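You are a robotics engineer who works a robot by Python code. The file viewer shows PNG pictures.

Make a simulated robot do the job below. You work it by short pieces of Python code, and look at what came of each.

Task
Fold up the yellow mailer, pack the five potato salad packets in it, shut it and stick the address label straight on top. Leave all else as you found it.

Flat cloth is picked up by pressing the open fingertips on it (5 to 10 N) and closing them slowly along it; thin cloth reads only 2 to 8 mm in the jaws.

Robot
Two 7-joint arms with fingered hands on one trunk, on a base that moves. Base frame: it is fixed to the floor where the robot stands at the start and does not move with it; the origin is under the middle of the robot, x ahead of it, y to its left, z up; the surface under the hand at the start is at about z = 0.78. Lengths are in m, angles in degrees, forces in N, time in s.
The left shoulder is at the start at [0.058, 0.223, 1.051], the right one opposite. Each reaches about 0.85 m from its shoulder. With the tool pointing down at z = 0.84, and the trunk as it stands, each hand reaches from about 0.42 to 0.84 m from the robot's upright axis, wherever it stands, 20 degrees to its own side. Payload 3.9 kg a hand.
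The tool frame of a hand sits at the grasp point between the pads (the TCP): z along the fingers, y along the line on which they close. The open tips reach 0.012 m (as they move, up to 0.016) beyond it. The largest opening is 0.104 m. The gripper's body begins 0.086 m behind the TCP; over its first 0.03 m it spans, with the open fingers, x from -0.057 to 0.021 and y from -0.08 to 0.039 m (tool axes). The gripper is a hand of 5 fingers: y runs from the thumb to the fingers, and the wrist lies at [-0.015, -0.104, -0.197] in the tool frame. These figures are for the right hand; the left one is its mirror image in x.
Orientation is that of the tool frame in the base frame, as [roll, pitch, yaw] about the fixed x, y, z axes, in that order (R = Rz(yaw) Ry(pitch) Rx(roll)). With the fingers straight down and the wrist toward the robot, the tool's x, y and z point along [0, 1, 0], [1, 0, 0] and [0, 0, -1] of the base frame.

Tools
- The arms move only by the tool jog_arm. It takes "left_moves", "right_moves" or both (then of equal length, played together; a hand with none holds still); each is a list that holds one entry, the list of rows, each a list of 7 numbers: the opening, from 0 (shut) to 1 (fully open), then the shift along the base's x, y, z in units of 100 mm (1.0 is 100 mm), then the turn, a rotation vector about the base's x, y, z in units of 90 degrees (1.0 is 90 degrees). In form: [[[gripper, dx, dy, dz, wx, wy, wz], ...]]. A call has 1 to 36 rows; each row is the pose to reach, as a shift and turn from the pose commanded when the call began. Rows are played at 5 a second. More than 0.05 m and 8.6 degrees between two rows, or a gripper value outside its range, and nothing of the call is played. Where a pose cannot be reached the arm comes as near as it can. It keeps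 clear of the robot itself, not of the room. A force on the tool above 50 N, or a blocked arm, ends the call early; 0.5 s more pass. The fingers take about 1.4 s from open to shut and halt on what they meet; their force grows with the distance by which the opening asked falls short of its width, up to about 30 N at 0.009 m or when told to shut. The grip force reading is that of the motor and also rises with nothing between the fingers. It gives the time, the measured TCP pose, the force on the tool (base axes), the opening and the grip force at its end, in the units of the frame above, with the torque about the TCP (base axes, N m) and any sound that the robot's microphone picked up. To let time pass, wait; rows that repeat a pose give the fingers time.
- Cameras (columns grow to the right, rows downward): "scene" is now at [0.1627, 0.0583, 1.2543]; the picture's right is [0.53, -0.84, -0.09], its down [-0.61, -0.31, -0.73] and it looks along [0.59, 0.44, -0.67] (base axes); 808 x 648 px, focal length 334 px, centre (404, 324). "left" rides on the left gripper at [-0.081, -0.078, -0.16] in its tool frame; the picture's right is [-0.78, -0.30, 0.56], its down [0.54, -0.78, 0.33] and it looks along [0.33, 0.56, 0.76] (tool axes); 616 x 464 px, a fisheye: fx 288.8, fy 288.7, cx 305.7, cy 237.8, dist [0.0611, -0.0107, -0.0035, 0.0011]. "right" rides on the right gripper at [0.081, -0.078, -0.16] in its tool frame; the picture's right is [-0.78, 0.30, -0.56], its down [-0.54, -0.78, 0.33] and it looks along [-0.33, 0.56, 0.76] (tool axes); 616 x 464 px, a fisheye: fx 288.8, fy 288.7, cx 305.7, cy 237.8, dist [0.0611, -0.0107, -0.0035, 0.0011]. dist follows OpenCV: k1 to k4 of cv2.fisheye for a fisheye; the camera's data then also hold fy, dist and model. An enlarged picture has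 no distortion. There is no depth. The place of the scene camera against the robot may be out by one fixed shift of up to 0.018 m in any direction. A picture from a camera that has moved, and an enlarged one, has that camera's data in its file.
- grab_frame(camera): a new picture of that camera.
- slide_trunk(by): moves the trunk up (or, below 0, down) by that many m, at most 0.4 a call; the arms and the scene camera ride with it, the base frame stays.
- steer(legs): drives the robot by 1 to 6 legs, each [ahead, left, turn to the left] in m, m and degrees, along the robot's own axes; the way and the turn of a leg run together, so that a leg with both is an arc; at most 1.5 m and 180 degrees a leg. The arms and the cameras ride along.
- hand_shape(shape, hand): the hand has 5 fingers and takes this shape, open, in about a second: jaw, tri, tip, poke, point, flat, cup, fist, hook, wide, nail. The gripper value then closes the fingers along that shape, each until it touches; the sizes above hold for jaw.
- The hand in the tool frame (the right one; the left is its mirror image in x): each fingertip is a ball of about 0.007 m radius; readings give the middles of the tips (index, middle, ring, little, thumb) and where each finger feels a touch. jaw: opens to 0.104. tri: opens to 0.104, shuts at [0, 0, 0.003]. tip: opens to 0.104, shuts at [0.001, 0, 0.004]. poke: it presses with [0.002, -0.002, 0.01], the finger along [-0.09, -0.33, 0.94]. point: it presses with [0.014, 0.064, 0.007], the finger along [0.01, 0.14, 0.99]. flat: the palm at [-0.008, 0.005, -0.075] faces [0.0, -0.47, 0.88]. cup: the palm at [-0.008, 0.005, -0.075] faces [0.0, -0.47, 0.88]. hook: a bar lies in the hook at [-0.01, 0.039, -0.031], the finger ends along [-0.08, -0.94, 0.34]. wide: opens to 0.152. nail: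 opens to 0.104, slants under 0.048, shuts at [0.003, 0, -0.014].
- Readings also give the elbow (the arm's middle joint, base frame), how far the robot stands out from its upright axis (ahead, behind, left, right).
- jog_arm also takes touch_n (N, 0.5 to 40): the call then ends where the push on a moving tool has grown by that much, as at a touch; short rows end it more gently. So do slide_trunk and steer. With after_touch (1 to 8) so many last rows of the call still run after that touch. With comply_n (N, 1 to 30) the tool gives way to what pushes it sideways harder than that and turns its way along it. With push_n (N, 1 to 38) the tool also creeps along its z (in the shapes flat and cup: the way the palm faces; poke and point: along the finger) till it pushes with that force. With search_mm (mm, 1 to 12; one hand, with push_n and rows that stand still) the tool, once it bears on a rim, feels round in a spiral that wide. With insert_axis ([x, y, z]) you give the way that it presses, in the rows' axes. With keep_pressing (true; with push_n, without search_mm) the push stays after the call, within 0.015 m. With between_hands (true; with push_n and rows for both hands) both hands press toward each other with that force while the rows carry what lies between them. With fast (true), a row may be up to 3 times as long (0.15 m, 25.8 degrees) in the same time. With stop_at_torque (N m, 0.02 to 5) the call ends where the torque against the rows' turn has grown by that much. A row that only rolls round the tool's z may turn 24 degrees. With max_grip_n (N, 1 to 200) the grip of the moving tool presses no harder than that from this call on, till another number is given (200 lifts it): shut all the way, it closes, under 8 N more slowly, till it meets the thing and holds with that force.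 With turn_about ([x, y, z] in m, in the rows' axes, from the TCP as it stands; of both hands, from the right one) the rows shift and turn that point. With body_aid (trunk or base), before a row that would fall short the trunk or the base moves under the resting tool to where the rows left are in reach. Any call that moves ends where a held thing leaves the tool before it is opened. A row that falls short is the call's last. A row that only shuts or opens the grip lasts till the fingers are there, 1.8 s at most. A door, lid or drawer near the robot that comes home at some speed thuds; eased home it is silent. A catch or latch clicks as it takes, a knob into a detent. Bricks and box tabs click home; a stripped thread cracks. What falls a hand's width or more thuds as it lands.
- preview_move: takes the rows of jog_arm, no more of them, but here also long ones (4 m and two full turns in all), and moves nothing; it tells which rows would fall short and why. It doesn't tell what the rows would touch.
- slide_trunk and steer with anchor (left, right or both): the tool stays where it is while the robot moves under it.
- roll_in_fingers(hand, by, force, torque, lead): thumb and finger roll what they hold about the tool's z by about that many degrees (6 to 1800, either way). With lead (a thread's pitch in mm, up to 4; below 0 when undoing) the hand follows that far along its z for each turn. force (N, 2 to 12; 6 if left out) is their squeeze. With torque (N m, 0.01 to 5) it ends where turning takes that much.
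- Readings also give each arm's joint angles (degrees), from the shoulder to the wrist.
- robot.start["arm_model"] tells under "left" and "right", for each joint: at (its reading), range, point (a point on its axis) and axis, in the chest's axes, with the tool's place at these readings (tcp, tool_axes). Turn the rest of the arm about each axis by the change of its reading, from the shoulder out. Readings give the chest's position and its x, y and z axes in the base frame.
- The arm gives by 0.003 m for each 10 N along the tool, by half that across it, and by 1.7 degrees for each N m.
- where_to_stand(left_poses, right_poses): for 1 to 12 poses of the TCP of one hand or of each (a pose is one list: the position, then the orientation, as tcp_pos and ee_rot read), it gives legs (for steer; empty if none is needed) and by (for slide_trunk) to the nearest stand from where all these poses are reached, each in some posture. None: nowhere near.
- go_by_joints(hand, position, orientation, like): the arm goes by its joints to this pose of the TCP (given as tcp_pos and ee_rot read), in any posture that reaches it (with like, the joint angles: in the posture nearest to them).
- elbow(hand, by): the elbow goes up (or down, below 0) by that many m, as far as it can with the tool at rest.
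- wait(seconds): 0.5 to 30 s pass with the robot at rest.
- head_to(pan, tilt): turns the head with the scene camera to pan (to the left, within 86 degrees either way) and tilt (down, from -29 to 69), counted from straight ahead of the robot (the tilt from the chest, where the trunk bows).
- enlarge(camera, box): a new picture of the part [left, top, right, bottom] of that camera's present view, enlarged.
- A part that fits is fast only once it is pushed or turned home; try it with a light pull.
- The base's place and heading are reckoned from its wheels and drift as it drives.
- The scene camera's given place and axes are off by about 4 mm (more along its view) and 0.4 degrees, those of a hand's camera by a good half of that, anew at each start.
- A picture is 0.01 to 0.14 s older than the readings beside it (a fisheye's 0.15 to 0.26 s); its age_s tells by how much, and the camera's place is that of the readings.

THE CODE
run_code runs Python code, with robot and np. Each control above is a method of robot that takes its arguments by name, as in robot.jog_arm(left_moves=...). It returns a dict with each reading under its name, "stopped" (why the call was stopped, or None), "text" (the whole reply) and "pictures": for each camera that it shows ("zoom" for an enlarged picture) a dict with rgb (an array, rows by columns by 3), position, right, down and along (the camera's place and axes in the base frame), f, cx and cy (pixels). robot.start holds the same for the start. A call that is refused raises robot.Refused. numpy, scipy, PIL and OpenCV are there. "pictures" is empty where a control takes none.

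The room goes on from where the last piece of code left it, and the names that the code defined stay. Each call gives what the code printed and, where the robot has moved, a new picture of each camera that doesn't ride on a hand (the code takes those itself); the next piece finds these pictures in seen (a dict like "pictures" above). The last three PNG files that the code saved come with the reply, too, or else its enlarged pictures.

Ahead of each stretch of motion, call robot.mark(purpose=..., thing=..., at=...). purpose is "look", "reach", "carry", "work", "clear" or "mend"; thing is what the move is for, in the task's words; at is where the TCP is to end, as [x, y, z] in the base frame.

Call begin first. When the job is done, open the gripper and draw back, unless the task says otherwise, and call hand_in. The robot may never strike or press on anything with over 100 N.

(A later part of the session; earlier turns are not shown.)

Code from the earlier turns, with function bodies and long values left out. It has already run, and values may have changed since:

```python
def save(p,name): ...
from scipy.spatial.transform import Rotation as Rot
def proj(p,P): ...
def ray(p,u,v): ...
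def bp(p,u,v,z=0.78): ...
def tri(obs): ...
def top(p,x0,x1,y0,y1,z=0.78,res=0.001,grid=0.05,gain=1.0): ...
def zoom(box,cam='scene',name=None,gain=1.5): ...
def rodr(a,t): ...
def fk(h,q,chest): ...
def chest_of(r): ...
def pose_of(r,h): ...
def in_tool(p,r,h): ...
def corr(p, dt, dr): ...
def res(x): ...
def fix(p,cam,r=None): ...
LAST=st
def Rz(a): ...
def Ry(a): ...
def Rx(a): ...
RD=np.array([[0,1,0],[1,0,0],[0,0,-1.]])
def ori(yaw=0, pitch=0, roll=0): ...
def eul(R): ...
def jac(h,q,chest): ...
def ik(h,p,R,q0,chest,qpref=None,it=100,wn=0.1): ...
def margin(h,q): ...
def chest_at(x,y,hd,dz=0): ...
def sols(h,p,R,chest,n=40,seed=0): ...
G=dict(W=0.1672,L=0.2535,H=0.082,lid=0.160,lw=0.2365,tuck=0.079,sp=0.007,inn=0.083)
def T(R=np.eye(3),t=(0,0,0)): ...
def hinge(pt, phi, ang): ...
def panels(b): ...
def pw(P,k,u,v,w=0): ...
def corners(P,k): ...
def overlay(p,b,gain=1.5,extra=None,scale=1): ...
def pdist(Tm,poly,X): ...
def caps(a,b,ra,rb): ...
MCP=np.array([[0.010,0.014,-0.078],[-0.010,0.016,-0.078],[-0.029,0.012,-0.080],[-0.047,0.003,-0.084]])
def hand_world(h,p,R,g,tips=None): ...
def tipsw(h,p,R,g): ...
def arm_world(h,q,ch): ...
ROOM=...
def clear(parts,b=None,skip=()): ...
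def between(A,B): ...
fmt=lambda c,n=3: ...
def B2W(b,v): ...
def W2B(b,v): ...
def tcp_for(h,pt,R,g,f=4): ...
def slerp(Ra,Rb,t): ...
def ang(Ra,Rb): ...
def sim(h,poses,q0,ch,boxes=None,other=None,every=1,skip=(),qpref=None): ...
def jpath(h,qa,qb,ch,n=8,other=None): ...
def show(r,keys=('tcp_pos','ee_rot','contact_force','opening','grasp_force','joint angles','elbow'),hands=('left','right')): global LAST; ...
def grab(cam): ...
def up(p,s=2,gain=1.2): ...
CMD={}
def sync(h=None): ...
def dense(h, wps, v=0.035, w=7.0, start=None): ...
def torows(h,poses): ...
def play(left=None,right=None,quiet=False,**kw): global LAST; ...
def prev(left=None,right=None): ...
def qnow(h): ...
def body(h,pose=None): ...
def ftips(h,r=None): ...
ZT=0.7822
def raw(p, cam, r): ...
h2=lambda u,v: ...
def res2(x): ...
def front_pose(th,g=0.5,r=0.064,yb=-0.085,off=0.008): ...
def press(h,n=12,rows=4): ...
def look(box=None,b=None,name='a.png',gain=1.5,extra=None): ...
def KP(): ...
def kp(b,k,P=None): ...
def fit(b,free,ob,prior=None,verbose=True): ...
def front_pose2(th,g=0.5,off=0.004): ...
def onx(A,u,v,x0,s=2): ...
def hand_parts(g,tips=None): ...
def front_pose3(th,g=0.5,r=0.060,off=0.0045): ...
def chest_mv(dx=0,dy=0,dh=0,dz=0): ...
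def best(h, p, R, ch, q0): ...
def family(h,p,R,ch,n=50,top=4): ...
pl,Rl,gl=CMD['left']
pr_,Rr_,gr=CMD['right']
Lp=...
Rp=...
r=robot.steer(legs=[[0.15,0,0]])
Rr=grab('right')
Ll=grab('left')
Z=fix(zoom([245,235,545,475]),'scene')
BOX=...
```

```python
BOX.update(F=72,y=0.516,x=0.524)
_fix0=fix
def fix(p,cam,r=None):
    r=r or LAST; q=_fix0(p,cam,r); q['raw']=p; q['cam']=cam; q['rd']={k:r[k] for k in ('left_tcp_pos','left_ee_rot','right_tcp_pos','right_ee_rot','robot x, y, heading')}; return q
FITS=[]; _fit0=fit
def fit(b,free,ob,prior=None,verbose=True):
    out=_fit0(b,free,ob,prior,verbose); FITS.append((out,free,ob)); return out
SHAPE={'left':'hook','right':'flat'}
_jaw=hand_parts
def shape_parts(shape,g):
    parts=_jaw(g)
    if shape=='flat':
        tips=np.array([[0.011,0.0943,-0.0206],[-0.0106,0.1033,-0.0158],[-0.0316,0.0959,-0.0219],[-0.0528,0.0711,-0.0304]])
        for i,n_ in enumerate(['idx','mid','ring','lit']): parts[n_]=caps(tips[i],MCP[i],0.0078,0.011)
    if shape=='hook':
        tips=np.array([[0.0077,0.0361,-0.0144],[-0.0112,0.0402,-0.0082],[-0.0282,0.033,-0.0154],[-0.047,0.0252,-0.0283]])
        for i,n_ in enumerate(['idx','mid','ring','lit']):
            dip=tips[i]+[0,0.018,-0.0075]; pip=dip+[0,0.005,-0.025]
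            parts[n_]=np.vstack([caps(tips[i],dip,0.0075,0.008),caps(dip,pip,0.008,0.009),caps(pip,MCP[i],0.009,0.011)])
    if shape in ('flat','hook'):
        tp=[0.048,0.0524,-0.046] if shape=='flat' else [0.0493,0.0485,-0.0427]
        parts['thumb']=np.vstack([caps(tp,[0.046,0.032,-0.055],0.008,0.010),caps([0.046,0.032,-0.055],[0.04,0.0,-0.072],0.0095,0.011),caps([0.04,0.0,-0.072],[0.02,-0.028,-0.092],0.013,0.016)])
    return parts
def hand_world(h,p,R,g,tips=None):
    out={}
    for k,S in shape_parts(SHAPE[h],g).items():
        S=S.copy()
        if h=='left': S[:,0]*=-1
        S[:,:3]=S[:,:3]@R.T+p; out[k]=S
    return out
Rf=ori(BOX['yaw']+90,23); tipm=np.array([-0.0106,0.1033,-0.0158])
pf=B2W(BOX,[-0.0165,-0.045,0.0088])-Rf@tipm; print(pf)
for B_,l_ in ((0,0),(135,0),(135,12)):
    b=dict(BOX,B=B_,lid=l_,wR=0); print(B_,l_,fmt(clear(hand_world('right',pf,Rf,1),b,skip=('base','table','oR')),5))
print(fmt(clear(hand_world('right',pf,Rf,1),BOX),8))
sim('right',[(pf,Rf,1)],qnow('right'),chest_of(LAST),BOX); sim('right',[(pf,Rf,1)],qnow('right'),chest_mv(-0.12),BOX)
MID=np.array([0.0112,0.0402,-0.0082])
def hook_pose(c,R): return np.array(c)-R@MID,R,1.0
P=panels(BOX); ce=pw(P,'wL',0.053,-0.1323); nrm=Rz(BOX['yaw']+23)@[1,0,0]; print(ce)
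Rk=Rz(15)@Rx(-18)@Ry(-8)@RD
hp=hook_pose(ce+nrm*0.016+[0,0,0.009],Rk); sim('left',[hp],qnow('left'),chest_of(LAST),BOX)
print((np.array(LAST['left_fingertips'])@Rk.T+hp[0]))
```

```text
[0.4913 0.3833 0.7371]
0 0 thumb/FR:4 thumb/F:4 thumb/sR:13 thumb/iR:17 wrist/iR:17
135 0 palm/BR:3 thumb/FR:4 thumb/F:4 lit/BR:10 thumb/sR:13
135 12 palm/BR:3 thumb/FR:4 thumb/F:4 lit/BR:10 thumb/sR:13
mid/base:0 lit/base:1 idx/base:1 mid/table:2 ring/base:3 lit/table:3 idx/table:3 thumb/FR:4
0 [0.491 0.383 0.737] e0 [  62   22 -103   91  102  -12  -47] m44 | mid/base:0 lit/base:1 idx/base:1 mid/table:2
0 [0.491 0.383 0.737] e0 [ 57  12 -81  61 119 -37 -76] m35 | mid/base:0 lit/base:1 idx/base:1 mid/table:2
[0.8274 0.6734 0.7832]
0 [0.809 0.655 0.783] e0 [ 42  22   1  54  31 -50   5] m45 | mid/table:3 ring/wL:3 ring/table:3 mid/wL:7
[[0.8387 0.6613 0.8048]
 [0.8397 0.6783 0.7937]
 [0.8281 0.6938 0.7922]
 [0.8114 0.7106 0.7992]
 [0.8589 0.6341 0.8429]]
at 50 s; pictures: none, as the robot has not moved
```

```python
Rk=Rz(15)@Rx(-8)@Ry(-8)@RD
ce=pw(P,'wL',0.055,-0.1315)
hp=hook_pose(ce+nrm*0.018+[0,0,0.020],Rk)
Lp=dense('left',[(hp[0]+[0,0,0.04],slerp(CMD['left'][1],Rk,0.8),1,3),(hp[0],Rk,1,3)])
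Rp=dense('right',[(pf+[0.002,0,0.07],Rf,1,3),(pf+[0,0,0.008],Rf,1,3)])
robot.mark(purpose='reach',thing="mailer's lid (left hook) and base (right hand)",at=hp[0].tolist())
r=play(left=Lp,right=Rp)
robot.mark(purpose='work',thing="mailer's base (hold it down)",at=pf.tolist())
r=press('right',16,rows=5); print(r['right_fingertips'])
Ll=grab('left'); save(up(Ll),'c.png'); Z=fix(zoom([300,200,440,312]),'scene'); save(up(Z,1,1.6),'a.png'); print(ftips('left'))
```

```text
t 52.2 stopped: None
  left tcp_pos [0.8113, 0.6563, 0.7914] ee_rot [171.7, 8.0, 104.6] contact [-0.3, -0.1, 0.3] opening 0.04 grasp_f 0.2 joint a [43.2, 21.6, -3.9, 58.3, 20.0, -53.3, 9.8] elbow [0.3742, 0.6152, 0.9391]
  right tcp_pos [0.4943, 0.3823, 0.7451] ee_rot [156.8, -0.2, 177.4] contact [-0.4, 0.2, 0.7] opening 0.0 grasp_f 0.0 joint a [60.8, 23.7, -98.8, 92.9, 96.7, -15.1, -43.1] elbow [0.4173, -0.0651, 0.9939]
  > left joints allow a turn about the tool's z of: [50.0, -70.0]
  > right joints allow a turn about the tool's z of: [0.0, -170.0]
  [right off target by 20.8 mm 1.4 deg -> resync]
t 53.8 stopped: None
  right tcp_pos [0.4934, 0.3812, 0.7245] ee_rot [155.6, 0.0, 177.3] contact [0.9, -0.7, 6.9] opening 0.0 grasp_f 0.1 joint a [54.4, 23.4, -93.7, 89.2, 101.8, -17.2, -54.3] elbow [0.3985, -0.066, 0.9682]
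  > left_mean force: [-0.08, 0.03, -0.02]
  > right_mean force: [0.02, -0.34, 3.92]
  > right_touch: [[0.0113, 0.0948, -0.0202], [-0.0114, 0.1061, -0.0145], [-0.0334, 0.0964, -0.0185], [-0.0545, 0.0725, -0.0302], -]
  > right joints allow a turn about the tool's z of: [0.0, -160.0]
[[0.0115, 0.0966, -0.0252], [-0.0112, 0.1078, -0.0213], [-0.0329, 0.0989, -0.0246], [-0.0546, 0.0751, -0.0352], [0.041, 0.0571, -0.0474]]
[[0.8419 0.6599 0.8136]
 [0.8426 0.6785 0.8056]
 [0.8311 0.6941 0.8072]
 [0.8148 0.7096 0.8176]
 [0.8633 0.6266 0.8458]]
at 54 s; pictures: scene, c.png, a.png
```

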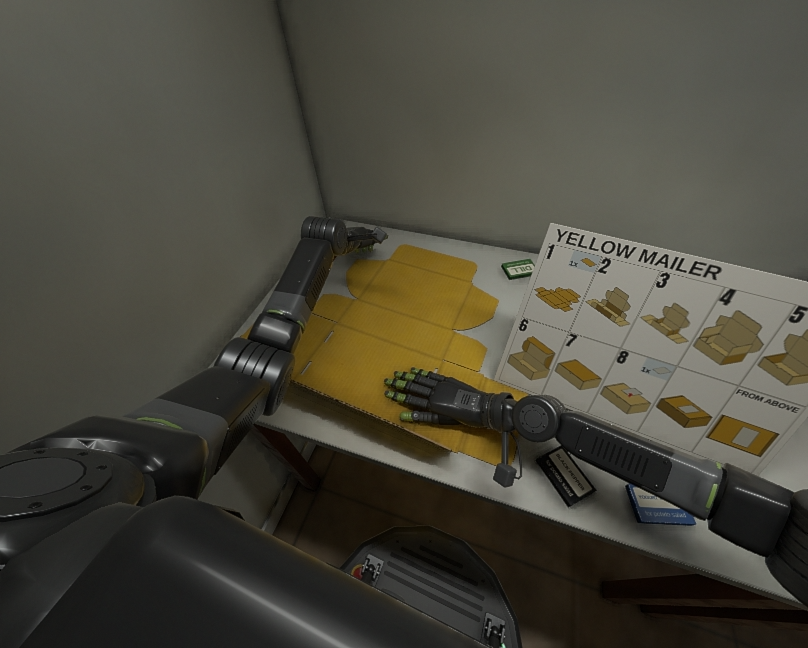

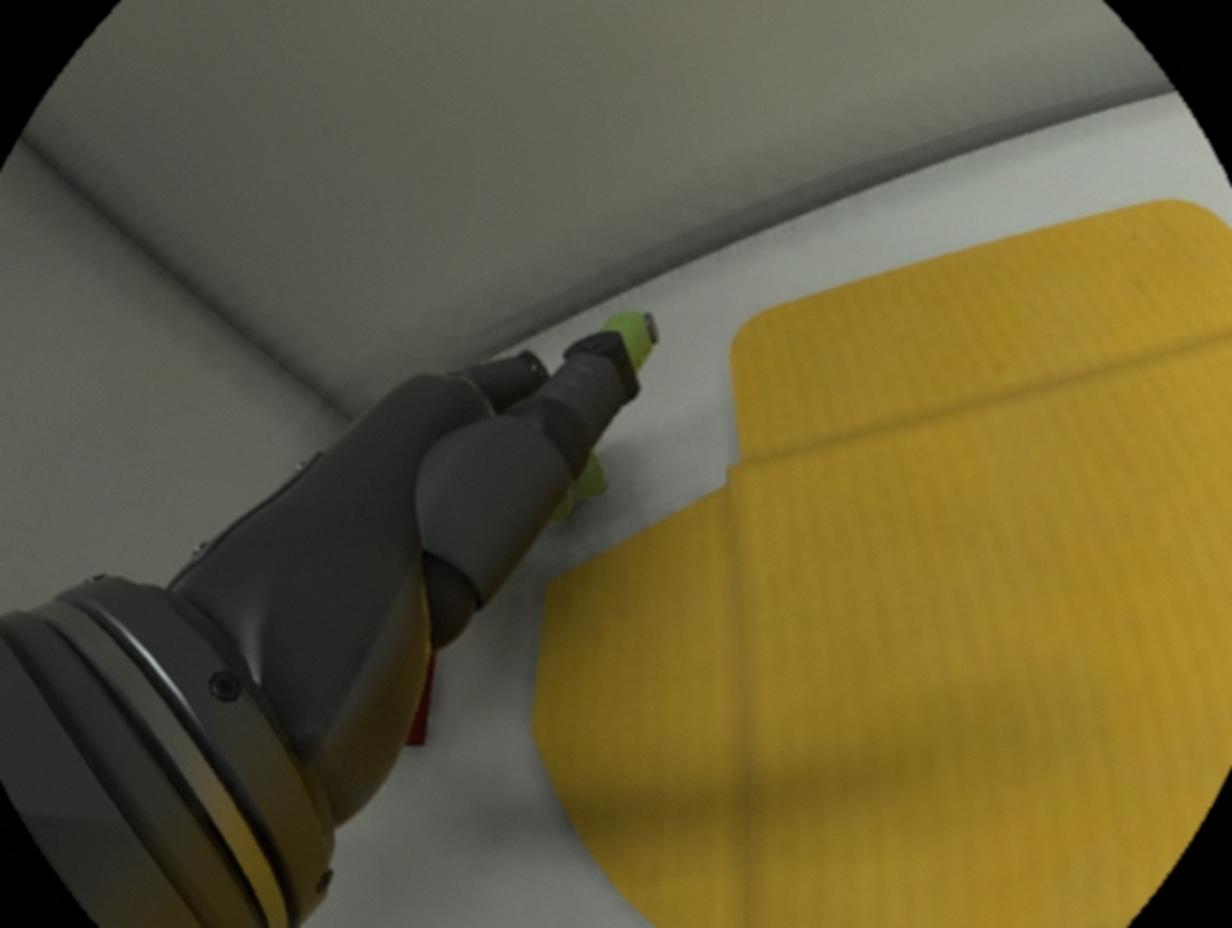

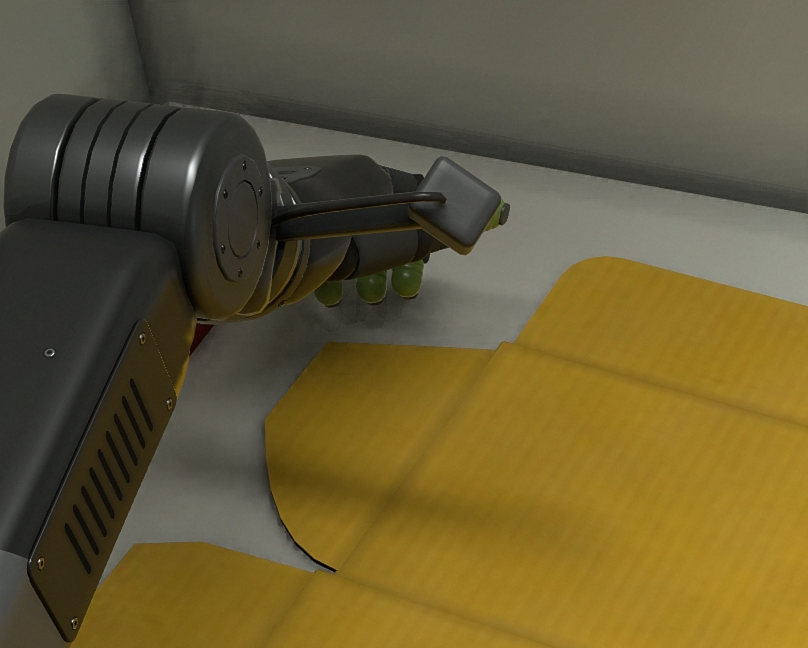

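```python
p,R,g=CMD['left']
robot.mark(purpose='work',thing="mailer's lid (get a nail under its wing)",at=(p-nrm*0.017+[0,0,-0.014]).tolist())
r=play(left=dense('left',[(p+[0,0,-0.008],None,None,1),(p+[0,0,-0.020],None,None,6)]),touch_n=2); print(ftips('left'))
p,R,g=CMD['left']
r=play(left=dense('left',[(p,None,None,1),(p-nrm*0.017,None,None,7),(None,None,None,2)]),push_n=3); print(ftips('left'),r['left_fingertips'],r['right_contact_force'],r['right_tcp_pos'])
Ll=grab('left'); Zl=zoom([230,200,370,340],cam='left',name='c.png'); Z=fix(zoom([335,215,415,279]),'scene'); save(up(Z,1,1.8),'a.png')
```

```text
[left off target by 3.7 mm 0.5 deg -> resync]
t 56.0 stopped: stopped in row 7 (left hand): the force on the tool changed by as much as was asked; the commanded pose now lies on the row's line, as far along as the tool got
  left tcp_pos [0.8097, 0.6596, 0.7749] ee_rot [171.6, 7.8, 104.7] contact [-0.1, 0.4, 2.3] opening 0.04 grasp_f 0.0 joint a [42.7, 21.2, -3.9, 55.6, 20.3, -50.3, 8.9] elbow [0.3718, 0.6138, 0.9385]
  > left_touch: [-, [0.0146, 0.0324, -0.0028], -, -, -]
  > right_touch: [[0.0118, 0.0944, -0.0201], [-0.0106, 0.1046, -0.0151], [-0.0335, 0.0951, -0.0199], -, [0.04, 0.0531, -0.0405]]
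  > left joints allow a turn about the tool's z of: [50.0, -70.0]
  > stopped in row 7 (left hand): the force on the tool changed by as much as was asked; the commanded pose now lies on the row's line, as far along as the tool got
[[0.8404 0.6623 0.7967]
 [0.8408 0.6806 0.7885]
 [0.8295 0.6965 0.7904]
 [0.8132 0.7119 0.8008]
 [0.8618 0.6289 0.8288]]
  [left off target by 3.9 mm 0.2 deg -> resync]
t 58.7 stopped: None
  left tcp_pos [0.7971, 0.6546, 0.7732] ee_rot [171.4, 7.9, 104.7] contact [9.7, 6.1, 2.9] opening 0.0398 grasp_f 0.1 joint a [39.5, 21.5, -3.4, 60.8, 19.6, -51.9, 10.6] elbow [0.3615, 0.613, 0.9238]
  > left_mean force: [9.2, 4.94, 3.12]
  > left_touch: [-, [0.0137, 0.0324, -0.0041], [0.0313, 0.0306, -0.0073], -, -]
  > right_mean force: [-1.99, -1.67, 17.3]
  > right_touch: [[0.0124, 0.0933, -0.0193], [-0.0104, 0.104, -0.0149], [-0.0319, 0.095, -0.0187], -, [0.0408, 0.0527, -0.0405]]
  > left joints allow a turn about the tool's z of: [50.0, -80.0]
[[0.8277 0.6573 0.7951]
 [0.8261 0.6748 0.787 ]
 [0.8196 0.6927 0.7888]
 [0.8005 0.7069 0.799 ]
 [0.849  0.624  0.8273]] [[-0.0081, 0.0331, -0.0162], [0.0102, 0.0351, -0.0102], [0.0287, 0.034, -0.0148], [0.0457, 0.0212, -0.0296], [-0.0498, 0.0491, -0.0408]] [-2.5, -1.8, 16.8] [0.4927, 0.3815, 0.7242]
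at 59 s; pictures: scene, c.png, a.png
```

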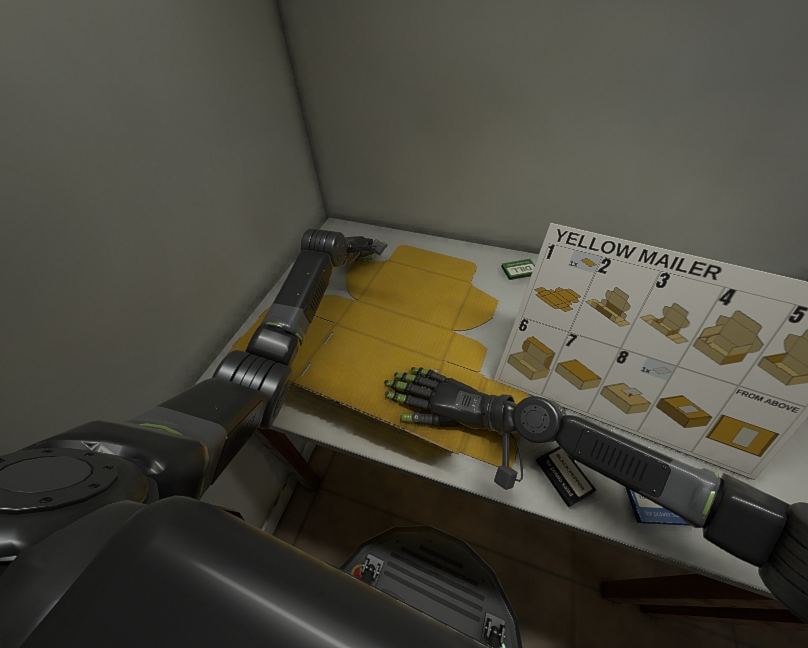

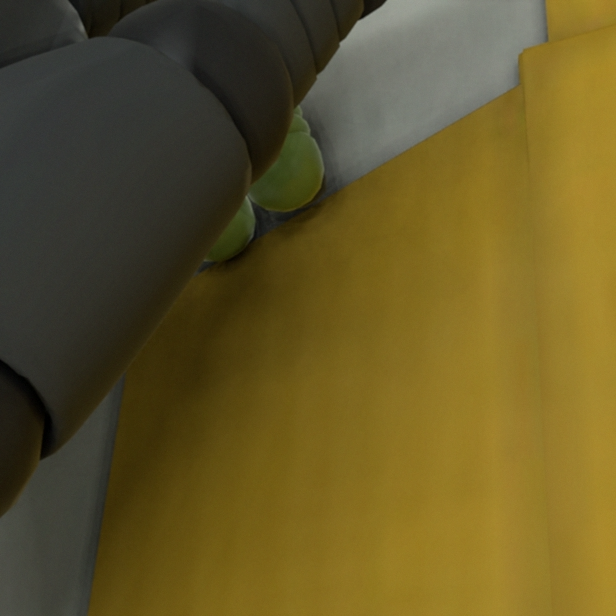

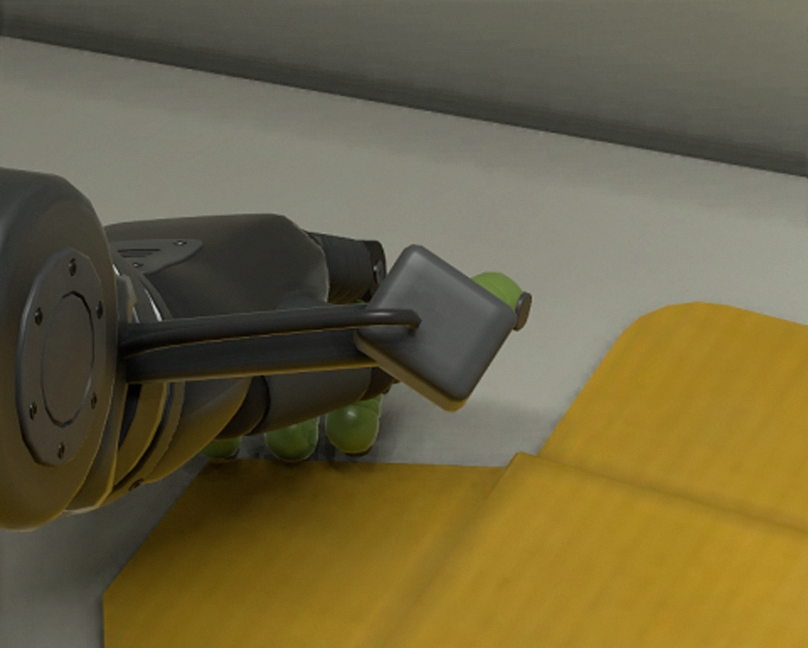

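```python
p0,R0_,g=CMD['left']; NAIL=np.array([0.0137,0.0324,-0.0041]); c0=p0+R0_@NAIL; print(c0,W2B(BOX,c0))
hx=Rz(BOX['yaw'])@[1,0,0]; hy=Rz(BOX['yaw'])@[0,1,0]; cb=W2B(BOX,c0); rad=cb[0]-G['W']/2
def rot_ax(ax,deg): return Rot.from_rotvec(np.array(ax)*np.radians(deg)).as_matrix()
def lid_pose(al,dr=0.0,k=0.55):
    t=np.radians(al); c=B2W(BOX,[G['W']/2+(rad+dr)*np.cos(t),cb[1],cb[2]+(rad+dr)*np.sin(t)])
    R=rot_ax(hy,-k*al)@R0_
    return c-R@NAIL,R,1.0
seq=[lid_pose(a,d) for a,d in ((0.7,0.0005),(2,0.001),(4,0.001),(6.5,0.001),(9,0.001),(12,0.001),(15,0.001))]
robot.mark(purpose='work',thing="mailer's back wall and lid (fold up)",at=seq[-1][0].tolist())
r=play(left=seq+[seq[-1]]*2); print(r['left_fingertips'])
Zl=zoom([230,200,370,340],cam='left',name='c.png'); Z=fix(zoom([245,200,545,440]),'scene'); save(overlay(Z,dict(BOX,B=10,lid=6)),'a.png')
```

```text
[0.8237 0.6769 0.7801] [ 0.2927  0.1733 -0.0031]
t 61.9 stopped: None
  left tcp_pos [0.7908, 0.6538, 0.821] ee_rot [164.0, 10.4, 103.6] contact [0.1, -0.6, -0.9] opening 0.0398 grasp_f 0.1 joint a [34.2, 22.8, -0.5, 73.6, 20.3, -52.3, 13.0] elbow [0.3335, 0.6246, 0.9129]
  > left_mean force: [-0.05, 0.1, -0.12]
  > right_mean force: [-2.93, -2.0, 15.46]
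  > right_touch: [[0.0124, 0.0938, -0.0202], [-0.0094, 0.1034, -0.0153], [-0.0329, 0.0955, -0.0196], -, [0.0273, 0.027, -0.0608]]
  > left joints allow a turn about the tool's z of: [80.0, -110.0]
[[-0.0081, 0.0331, -0.0162], [0.0112, 0.0364, -0.0096], [0.0275, 0.0307, -0.0161], [0.0457, 0.0212, -0.0296], [-0.0498, 0.0491, -0.0408]]
at 62 s; pictures: scene, c.png, a.png
```

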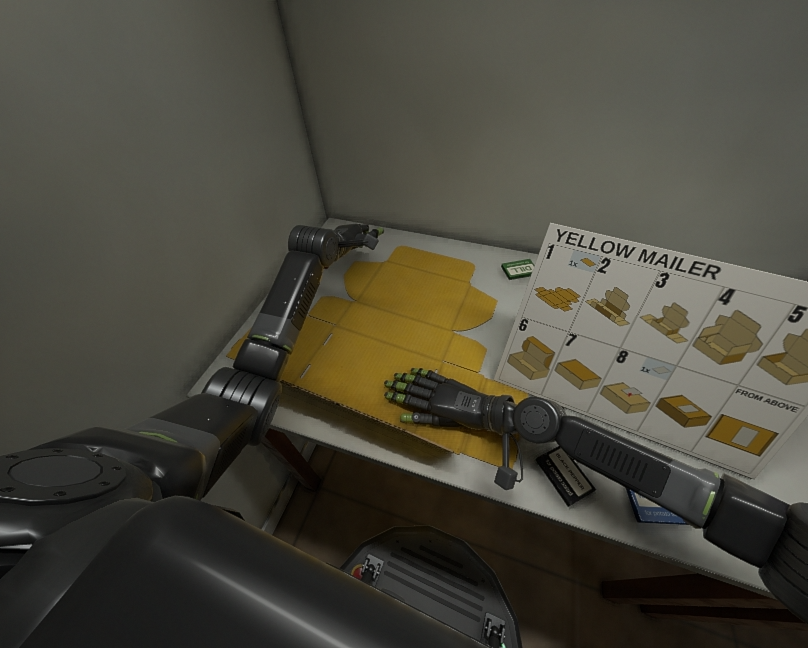

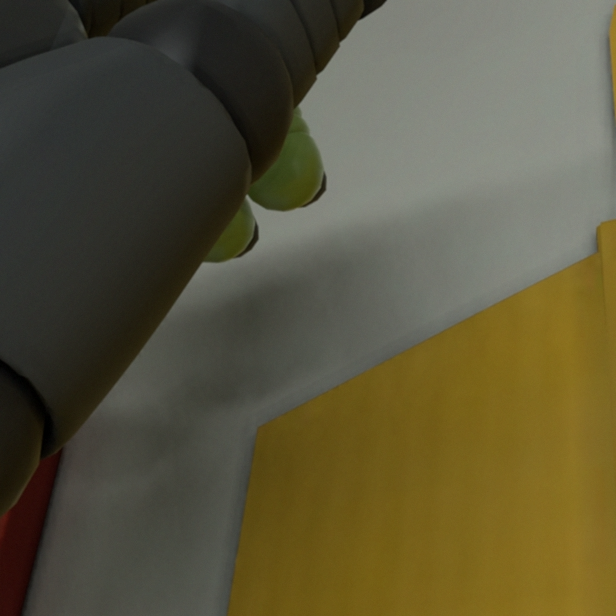

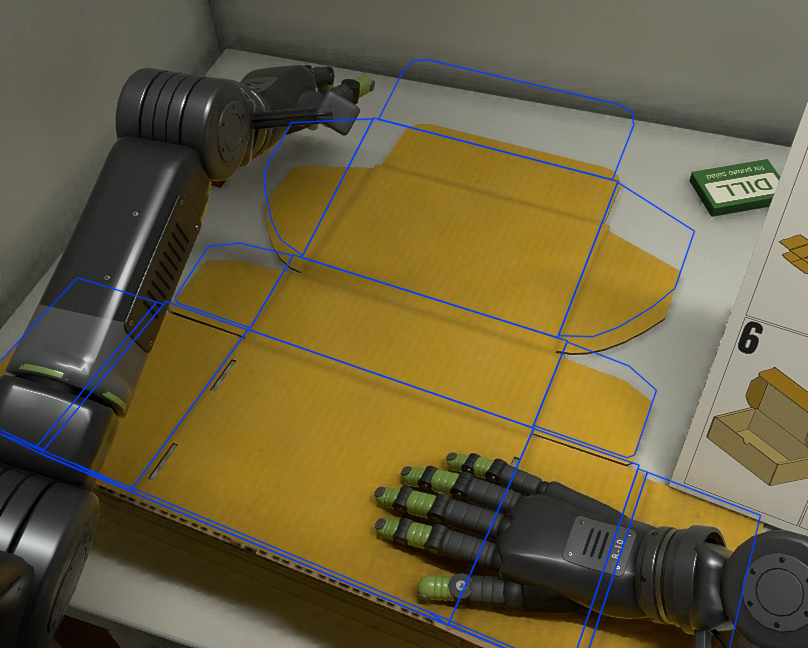

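```python
ZT=0.7805; ZS_=0.7838
Ll=grab('left'); Rr=grab('right')
BOX=fit(dict(BOX,z=0.783),['x','y','yaw'],[(Z,1,dict(bBL=(240,339),lidFL=(384,163),wL=(291,167),lidHL=(300,272),lidHR=(556,352),wR=(682,278),BRc=(655,399),bBR=(532,433),iRB=(760,524)))])
save(overlay(Ll,BOX,1.2,scale=2),'b.png'); save(overlay(Rr,BOX,1.3,scale=2),'c.png')
print(W2B(BOX,ftips('right')), LAST['right_tcp_pos'],LAST['right_contact_force'])
```

```text
fit {'x': '0.5175±0.7', 'y': '0.5144±0.8', 'yaw': '-2.1±0.2'}
  res mm bBL:4.7 lidFL:6.7 wL:5.7 lidHL:1.4 lidHR:1.1 wR:3.8 BRc:4.5 bBR:1.1 iRB:0.8
[[-0.0338 -0.0577  0.0035]
 [-0.0107 -0.0467  0.0032]
 [ 0.0115 -0.057   0.0042]
 [ 0.033  -0.0827  0.006 ]
 [-0.0618 -0.1027  0.0067]] [0.4918, 0.3818, 0.7229] [-3.2, -1.0, 15.4]
at 62 s; pictures: b.png, c.png
```

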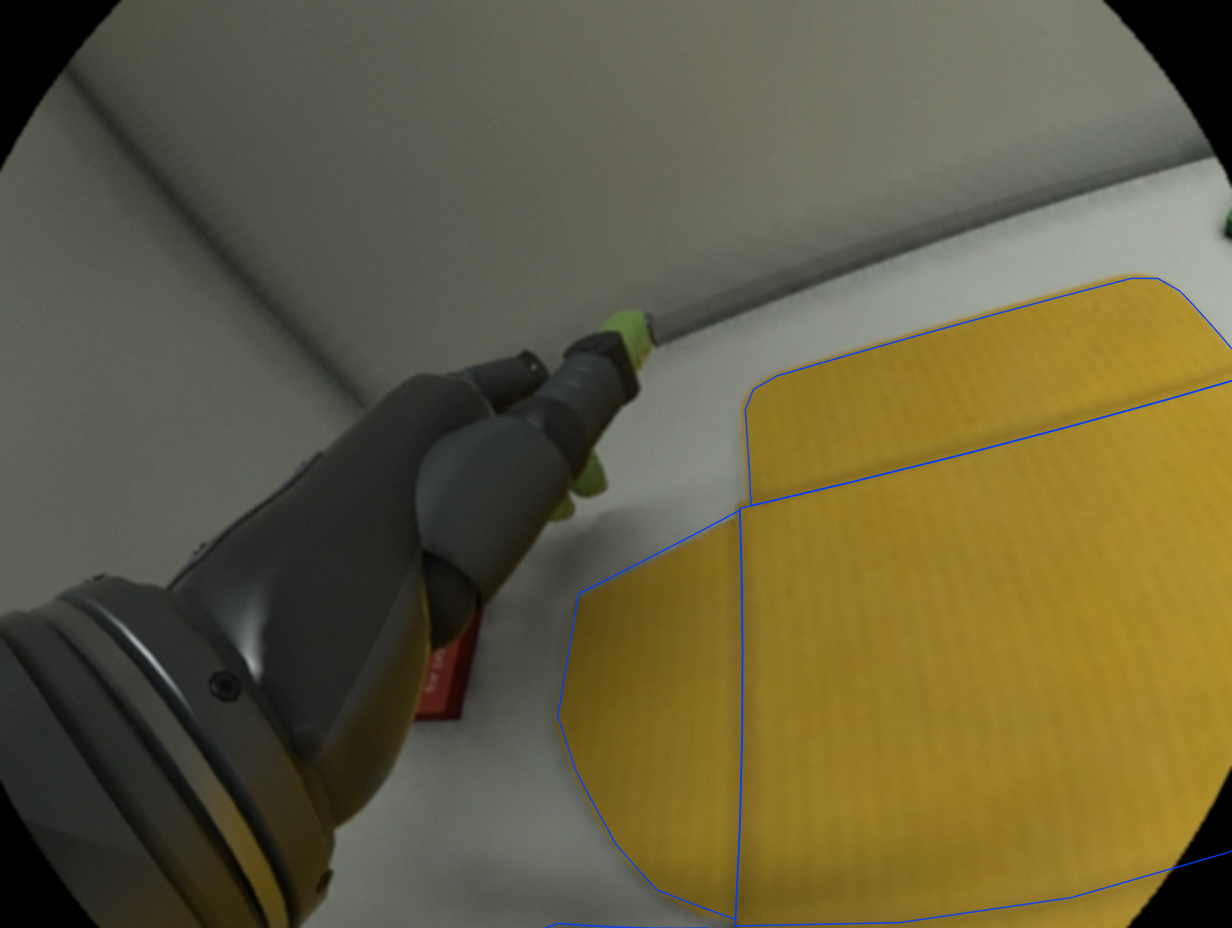

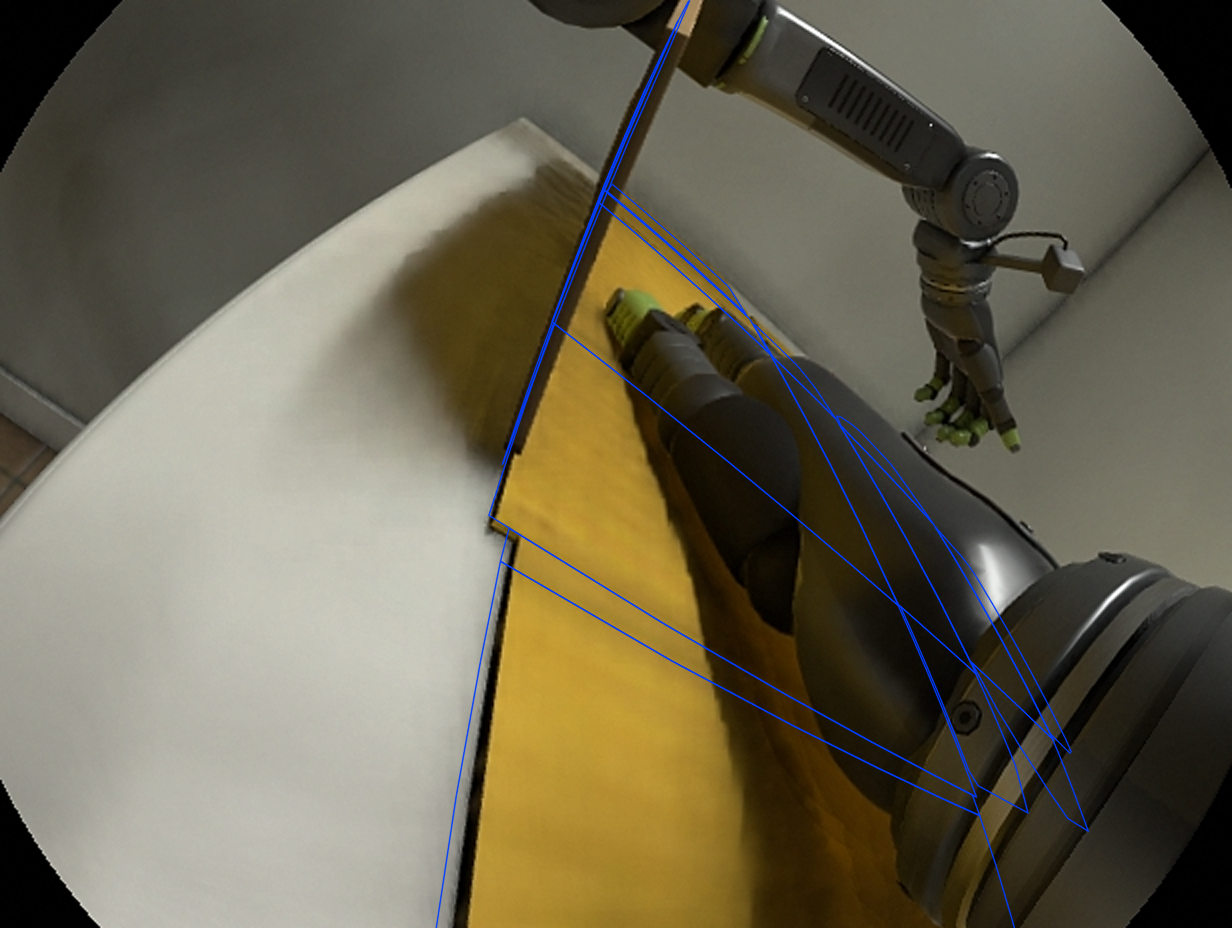

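```python
def ikq2(h,p,R,ch,q0,q2):
    q=np.array(q0)
    for i in range(60):
        pp,RR_,P,J=jac(h,q,ch); e=np.r_[p-pp,0.3*Rot.from_matrix(R@RR_.T).as_rotvec(),0.2*(np.radians(q2)-q[1])]
        J=np.vstack([J[:3],0.3*J[3:],0.2*np.eye(7)[1]]); dq=J.T@np.linalg.solve(J@J.T+1e-4*np.eye(7),e); q=q+dq*min(1,0.3/np.abs(dq).max())
        if np.abs(dq).max()<1e-5: break
    return q,np.linalg.norm(e)
MID=np.array([0.0112,0.0364,-0.0096])
def lid_state(b,beta):
    f=min(1,beta/12.); return dict(b,B=beta,lid=8*f,wL=5*f)
def hook_on(b,pitch,yaw=15,roll=-16,d=0.055,v=0.120,gap=0.0085):
    P=panels(b); c=pw(P,'wL',d,-v,-gap); R=Rz(b['yaw']+yaw)@Rx(roll)@Ry(-pitch)@RD
    return c-R@MID,R,1.0
def pitch_of(beta): return np.interp(beta,[0,10,45,90,135],[0,0,18,25,20])
for dx,dz in ((-0.10,0),(-0.08,0.06)):
    print('stand',dx,dz); q=qnow('left')
    for bx,beta,ddx in ((0.37,8,0),(0.45,8,0),(0.45,30,0),(0.45,60,0),(0.45,90,0),(0.45,90,-0.08),(0.45,115,-0.08),(0.45,135,-0.08),(0.45,135,0)):
        ch=chest_mv(dx+ddx,0,0,dz); b=lid_state(dict(BOX,x=bx),beta); p,R,g=hook_on(b,pitch_of(beta))
        q,e=ikq2('left',p,R,ch,q,32); parts={**hand_world('left',p,R,g),**arm_world('left',q,ch)}
        print(bx,beta,ddx,'e%.0f'%(e*1000),np.round(np.degrees(q)).astype(int),np.round(fk('left',q,ch)[2][[3,5]],2).tolist(),fmt(clear(parts,b,skip=(('mid','wL'),)),5))
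```

```text
stand -0.1 0
0.37 8 0 e0 [ 32  32  -3  76  39 -67  13] [[0.21, 0.67, 0.93], [0.51, 0.7, 1.0]] idx/wL:-7 ring/wL:-3 lit/wL:9 fore/FL:22 fore/F:23
0.45 8 0 e0 [ 53  32 -24  49  48 -55  10] [[0.29, 0.66, 0.99], [0.59, 0.7, 1.0]] idx/wL:-7 ring/wL:-3 lit/wL:9 thumb/wL:27 mid/table:27
0.45 30 0 e0 [ 39  32  -6  77  35 -63  18] [[0.24, 0.66, 0.95], [0.53, 0.69, 1.05]] idx/wL:-7 ring/wL:-4 lit/wL:10 thumb/wL:18 thumb/lid:19
0.45 60 0 e0 [ 24  32   8 105  30 -69  22] [[0.18, 0.67, 0.91], [0.43, 0.67, 1.08]] ring/wL:-7 idx/wL:-3 thumb/tuck:5 thumb/lid:9 thumb/wL:10
0.45 90 0 e0 [  5  32  23 126  33 -71  24] [[0.09, 0.67, 0.89], [0.32, 0.67, 1.09]] ring/wL:-8 thumb/tuck:1 idx/wL:2 thumb/lid:9 thumb/wL:10
0.45 90 -0.08 e0 [ 19  32  12 111  29 -68  24] [[0.08, 0.67, 0.9], [0.32, 0.67, 1.09]] ring/wL:-8 thumb/tuck:1 idx/wL:2 thumb/lid:9 thumb/wL:10
0.45 115 -0.08 e0 [  3  32  23 124  35 -71  23] [[-0.0, 0.67, 0.89], [0.24, 0.68, 1.07]] ring/wL:-7 thumb/tuck:-3 idx/wL:6 lit/wL:11 thumb/lid:17
0.45 135 -0.08 e0 [-13  32  29 129  39 -63  23] [[-0.08, 0.68, 0.89], [0.19, 0.68, 1.04]] ring/wL:-5 thumb/tuck:6 idx/wL:8 lit/wL:12 thumb/lid:28
0.45 135 0 e0 [-36  32  41 139  46 -53  25] [[-0.1, 0.68, 0.94], [0.19, 0.68, 1.04]] ring/wL:-5 thumb/tuck:6 idx/wL:8 lit/wL:12 thumb/lid:28
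stand -0.08 0.06
0.37 8 0 e0 [ 26  32  -4  75  40 -59  12] [[0.21, 0.67, 0.97], [0.51, 0.7, 1.0]] idx/wL:-7 ring/wL:-3 lit/wL:9 thumb/wL:27 mid/table:27
0.45 8 0 e0 [ 47  32 -25  47  51 -48   9] [[0.29, 0.66, 1.03], [0.59, 0.7, 1.0]] idx/wL:-7 ring/wL:-3 lit/wL:9 thumb/wL:27 mid/table:27
0.45 30 0 e0 [ 32  32  -6  77  35 -55  17] [[0.23, 0.67, 0.99], [0.53, 0.69, 1.05]] idx/wL:-7 ring/wL:-4 lit/wL:10 thumb/wL:18 thumb/lid:19
0.45 60 0 e0 [ 14  32   8 105  29 -60  23] [[0.15, 0.67, 0.95], [0.43, 0.67, 1.08]] ring/wL:-7 idx/wL:-3 thumb/tuck:5 thumb/lid:9 thumb/wL:10
0.45 90 0 e0 [ -8  32  22 125  32 -58  26] [[0.05, 0.67, 0.95], [0.32, 0.67, 1.09]] ring/wL:-8 thumb/tuck:1 idx/wL:2 thumb/lid:9 thumb/wL:10
0.45 90 -0.08 e0 [  9  32  12 112  28 -58  25] [[0.05, 0.67, 0.95], [0.32, 0.67, 1.09]] ring/wL:-8 thumb/tuck:1 idx/wL:2 thumb/lid:9 thumb/wL:10
0.45 115 -0.08 e0 [ -9  32  22 123  33 -57  24] [[-0.04, 0.67, 0.95], [0.24, 0.68, 1.07]] ring/wL:-7 thumb/tuck:-3 idx/wL:6 lit/wL:11 thumb/lid:17
0.45 135 -0.08 e0 [-24  32  25 125  36 -48  24] [[-0.11, 0.68, 0.97], [0.19, 0.68, 1.04]] ring/wL:-5 thumb/tuck:6 idx/wL:8 lit/wL:12 thumb/lid:28
0.45 135 0 e0 [-46  32  34 134  39 -36  26] [[-0.11, 0.68, 1.03], [0.19, 0.68, 1.04]] ring/wL:-5 thumb/tuck:6 idx/wL:8 lit/wL:12 thumb/lid:28
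at 62 s; pictures: none, as the robot has not moved
```

```python
robot.mark(purpose='mend',thing="mailer (draw it over the table edge to lift the lid)",at=[0.345,0.385,0.725])
r=robot.steer(legs=[[-0.10,0,0]],anchor='right'); show(r); print(r['robot x, y, heading'],r['stands out']); sync()
BS=dict(BOX,x=0.372,y=0.518,yaw=2.0)
def moved(pose,b0,b1):
    p,R,g=pose; Rd=Rz(b1['yaw']-b0['yaw']); return (np.array([b1['x'],b1['y'],0])+Rd@(p-[b0['x'],b0['y'],0]),Rd@R,g)
tgt=moved(CMD['right'],BOX,BS); Rp=dense('right',[tgt],v=0.012)
print(len(Rp),tgt[0]); print(fmt(clear(body('left'),BS),4))
Rk2=Rz(BS['yaw']+20)@Rx(-14)@Ry(0)@RD
pre=hook_on(dict(BS,B=0),0,20,-14,v=0.160,gap=-0.055); print(pre[0],CMD['left'][0])
sim('left',[pre],qnow('left'),chest_of(LAST),BS); sim('right',[tgt],qnow('right'),chest_of(LAST),BS)
```

```text
t 65.2 stopped: None
  left tcp_pos [0.6907, 0.6535, 0.8207] ee_rot [164.0, 10.4, 103.6] contact [-0.7, 0.1, 0.2] opening 0.0398 grasp_f 0.0 joint a [34.2, 22.8, -0.5, 73.6, 20.3, -52.2, 13.0] elbow [0.2352, 0.6214, 0.9098]
  right tcp_pos [0.4931, 0.3809, 0.7225] ee_rot [154.1, 0.4, 177.8] contact [-3.6, -3.5, 15.2] opening 0.0001 grasp_f 0.0 joint a [51.1, 13.9, -76.5, 63.9, 117.6, -36.6, -79.9] elbow [0.3039, -0.0099, 0.9477]
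  > right_touch: [[0.0126, 0.0947, -0.0207], [-0.011, 0.1048, -0.0158], -, -, [0.0278, 0.0267, -0.0601]]
[0.0368, 0.2721, -0.1] [0.711, 0.381, 0.461, 0.358]
12 [0.3572 0.3831 0.7225]
fore/F:-3 upper/F:-3 fore/FL:1 upper/FL:1
[0.6612 0.6753 0.8314] [0.6907 0.6535 0.8207]
0 [0.661 0.675 0.831] e0 [ 40  26   2  70  24 -70  16] m45 | fore/F:16 upper/F:16 fore/FL:17 upper/FL:17
0 [0.357 0.383 0.722] e0 [ 51  24 -92  92 103 -19 -60] m47 | thumb/oR:-10 idx/base:-9 lit/base:-9 mid/base:-9
at 65 s; pictures: scene
```

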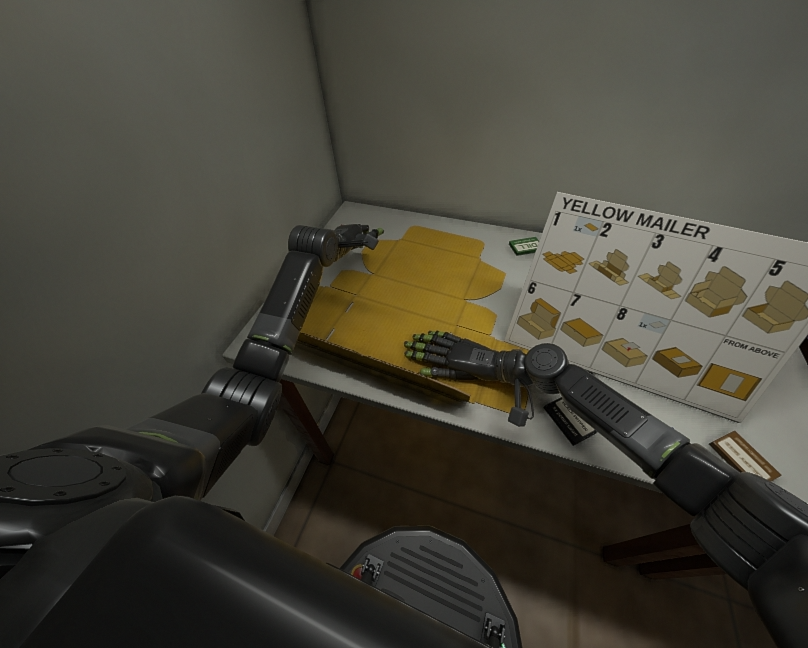

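```python
r=play(left=dense('left',[pre],v=0.02))
if LAST['left_elbow'][2]<0.935:
    r=robot.elbow(hand='left',by=float(0.94-LAST['left_elbow'][2])); show(r,hands=('left',)); sync('left')
print(fmt(clear(body('left'),BS),4))
r=play(right=[CMD['right']]*2+Rp+[Rp[-1]],push_n=8,keep_pressing=True)
Z=fix(zoom([215,215,555,487]),'scene'); save(overlay(Z,BS),'a.png'); Ll=grab('left'); save(overlay(Ll,BS,1.2,scale=2),'b.png')
```

```text
t 66.3 stopped: None
  left tcp_pos [0.6613, 0.6772, 0.8319] ee_rot [-179.9, 13.9, 112.2] contact [-0.2, -0.2, -0.7] opening 0.0398 grasp_f 0.0 joint a [40.1, 25.7, 1.4, 70.4, 24.2, -70.7, 16.9] elbow [0.2552, 0.6369, 0.936]
  > right_touch: [[0.0123, 0.0942, -0.0207], [-0.0098, 0.1045, -0.0162], [-0.0336, 0.0962, -0.0206], -, [0.0247, 0.0041, -0.0651]]
  > left joints allow a turn about the tool's z of: [70.0, -90.0]
fore/F:16 upper/F:16 fore/FL:17 upper/FL:17
  [right off target by 4.9 mm 1.6 deg -> resync]
t 70.0 stopped: None
  right tcp_pos [0.3606, 0.3834, 0.7261] ee_rot [155.4, -0.2, -178.8] contact [2.7, -0.4, 7.2] opening 0.0961 grasp_f 0.1 joint a [51.0, 24.4, -91.6, 93.2, 96.3, -20.2, -52.6] elbow [0.2893, -0.0676, 0.9557]
  > right_touch: [[0.0122, 0.0938, -0.0186], [-0.0092, 0.1039, -0.0148], [-0.0335, 0.0948, -0.0197], -, [0.0484, 0.0577, -0.0398]]
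  > right joints allow a turn about the tool's z of: [0.0, -180.0]
at 70 s; pictures: scene, a.png, b.png
```

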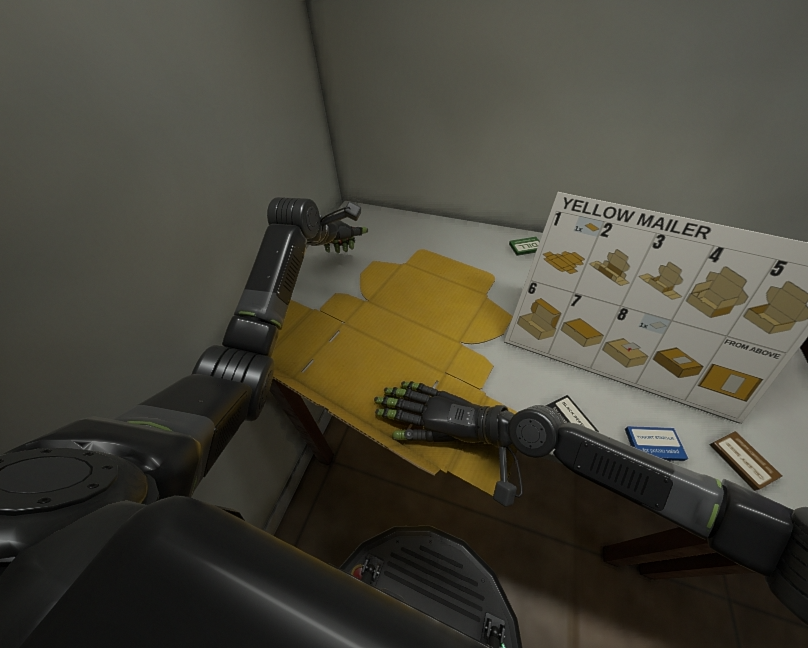

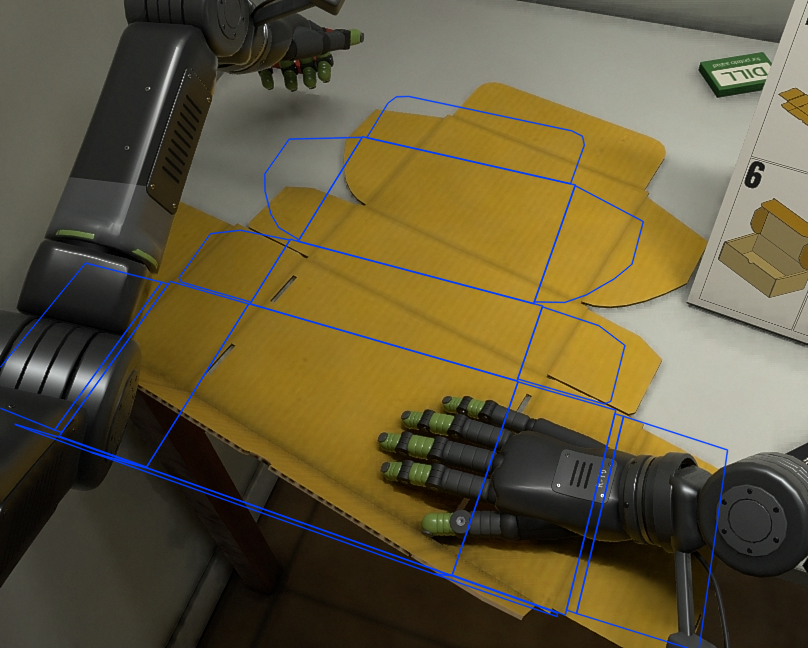

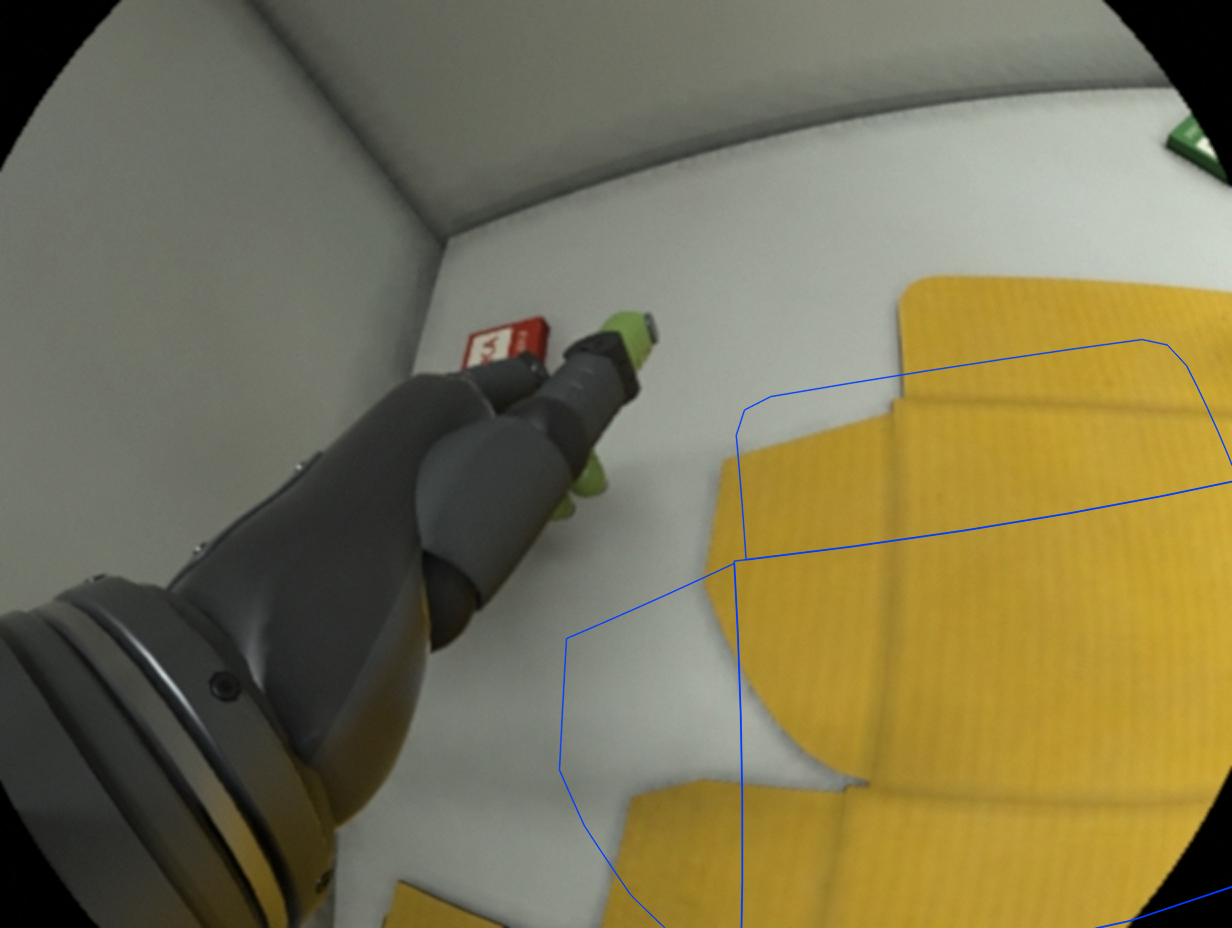

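```python
save(up(Z,1,1.6),'a.png')
BOX=fit(dict(BS,yaw=-12,x=0.40,y=0.49),['x','y','yaw','F'],[(Z,1,dict(bBL=(309,256),bBR=(548,376),lidHL=(365,204),lidHR=(582,303),wL=(377,109),lidFL=(452,116),lidFR=(648,190),BRc=(662,360),BRd=(633,413),FRc=(519,618),FtR=(411,555),BLc=(267,203))),
  (Ll,2,dict(lidFL=(893,399),wL=(723,459),wL2=(705,582),lidHL=(869,783),BLc=(630,798),iLB=(399,881)))])
save(overlay(Z,BOX),'b.png'); print(kp(BOX,'wR'),kp(BOX,'wR2'),ROOM['card'][0]); print(W2B(BOX,ftips('right')))
Zc=zoom([470,290,540,346],name='c.png',gain=1.7)
```

```text
fit {'x': '0.4150±0.5', 'y': '0.5119±0.5', 'yaw': '-10.0±0.1', 'F': '62.5±0.9'}
  res mm bBL:0.2 bBR:1.8 lidHL:1.8 lidHR:1.9 wL:1.7 lidFL:4.3 lidFR:2.7 BRc:1.5 BRd:2.5 FRc:1.3 FtR:2.2 BLc:26.8 lidFL:4.5 wL:4.0 wL2:1.0 lidHL:2.5 BLc:1.3 iLB:2.4
[0.6658 0.275  0.783 ] [0.6126 0.2844 0.783 ] [0.587  0.2814 0.7862]
[[-0.0573 -0.0637  0.0047]
 [-0.0378 -0.0477  0.0049]
 [-0.0136 -0.0523  0.0057]
 [ 0.0124 -0.0741  0.0072]
 [-0.0767 -0.1134  0.009 ]]
at 70 s; pictures: a.png, b.png, c.png
```

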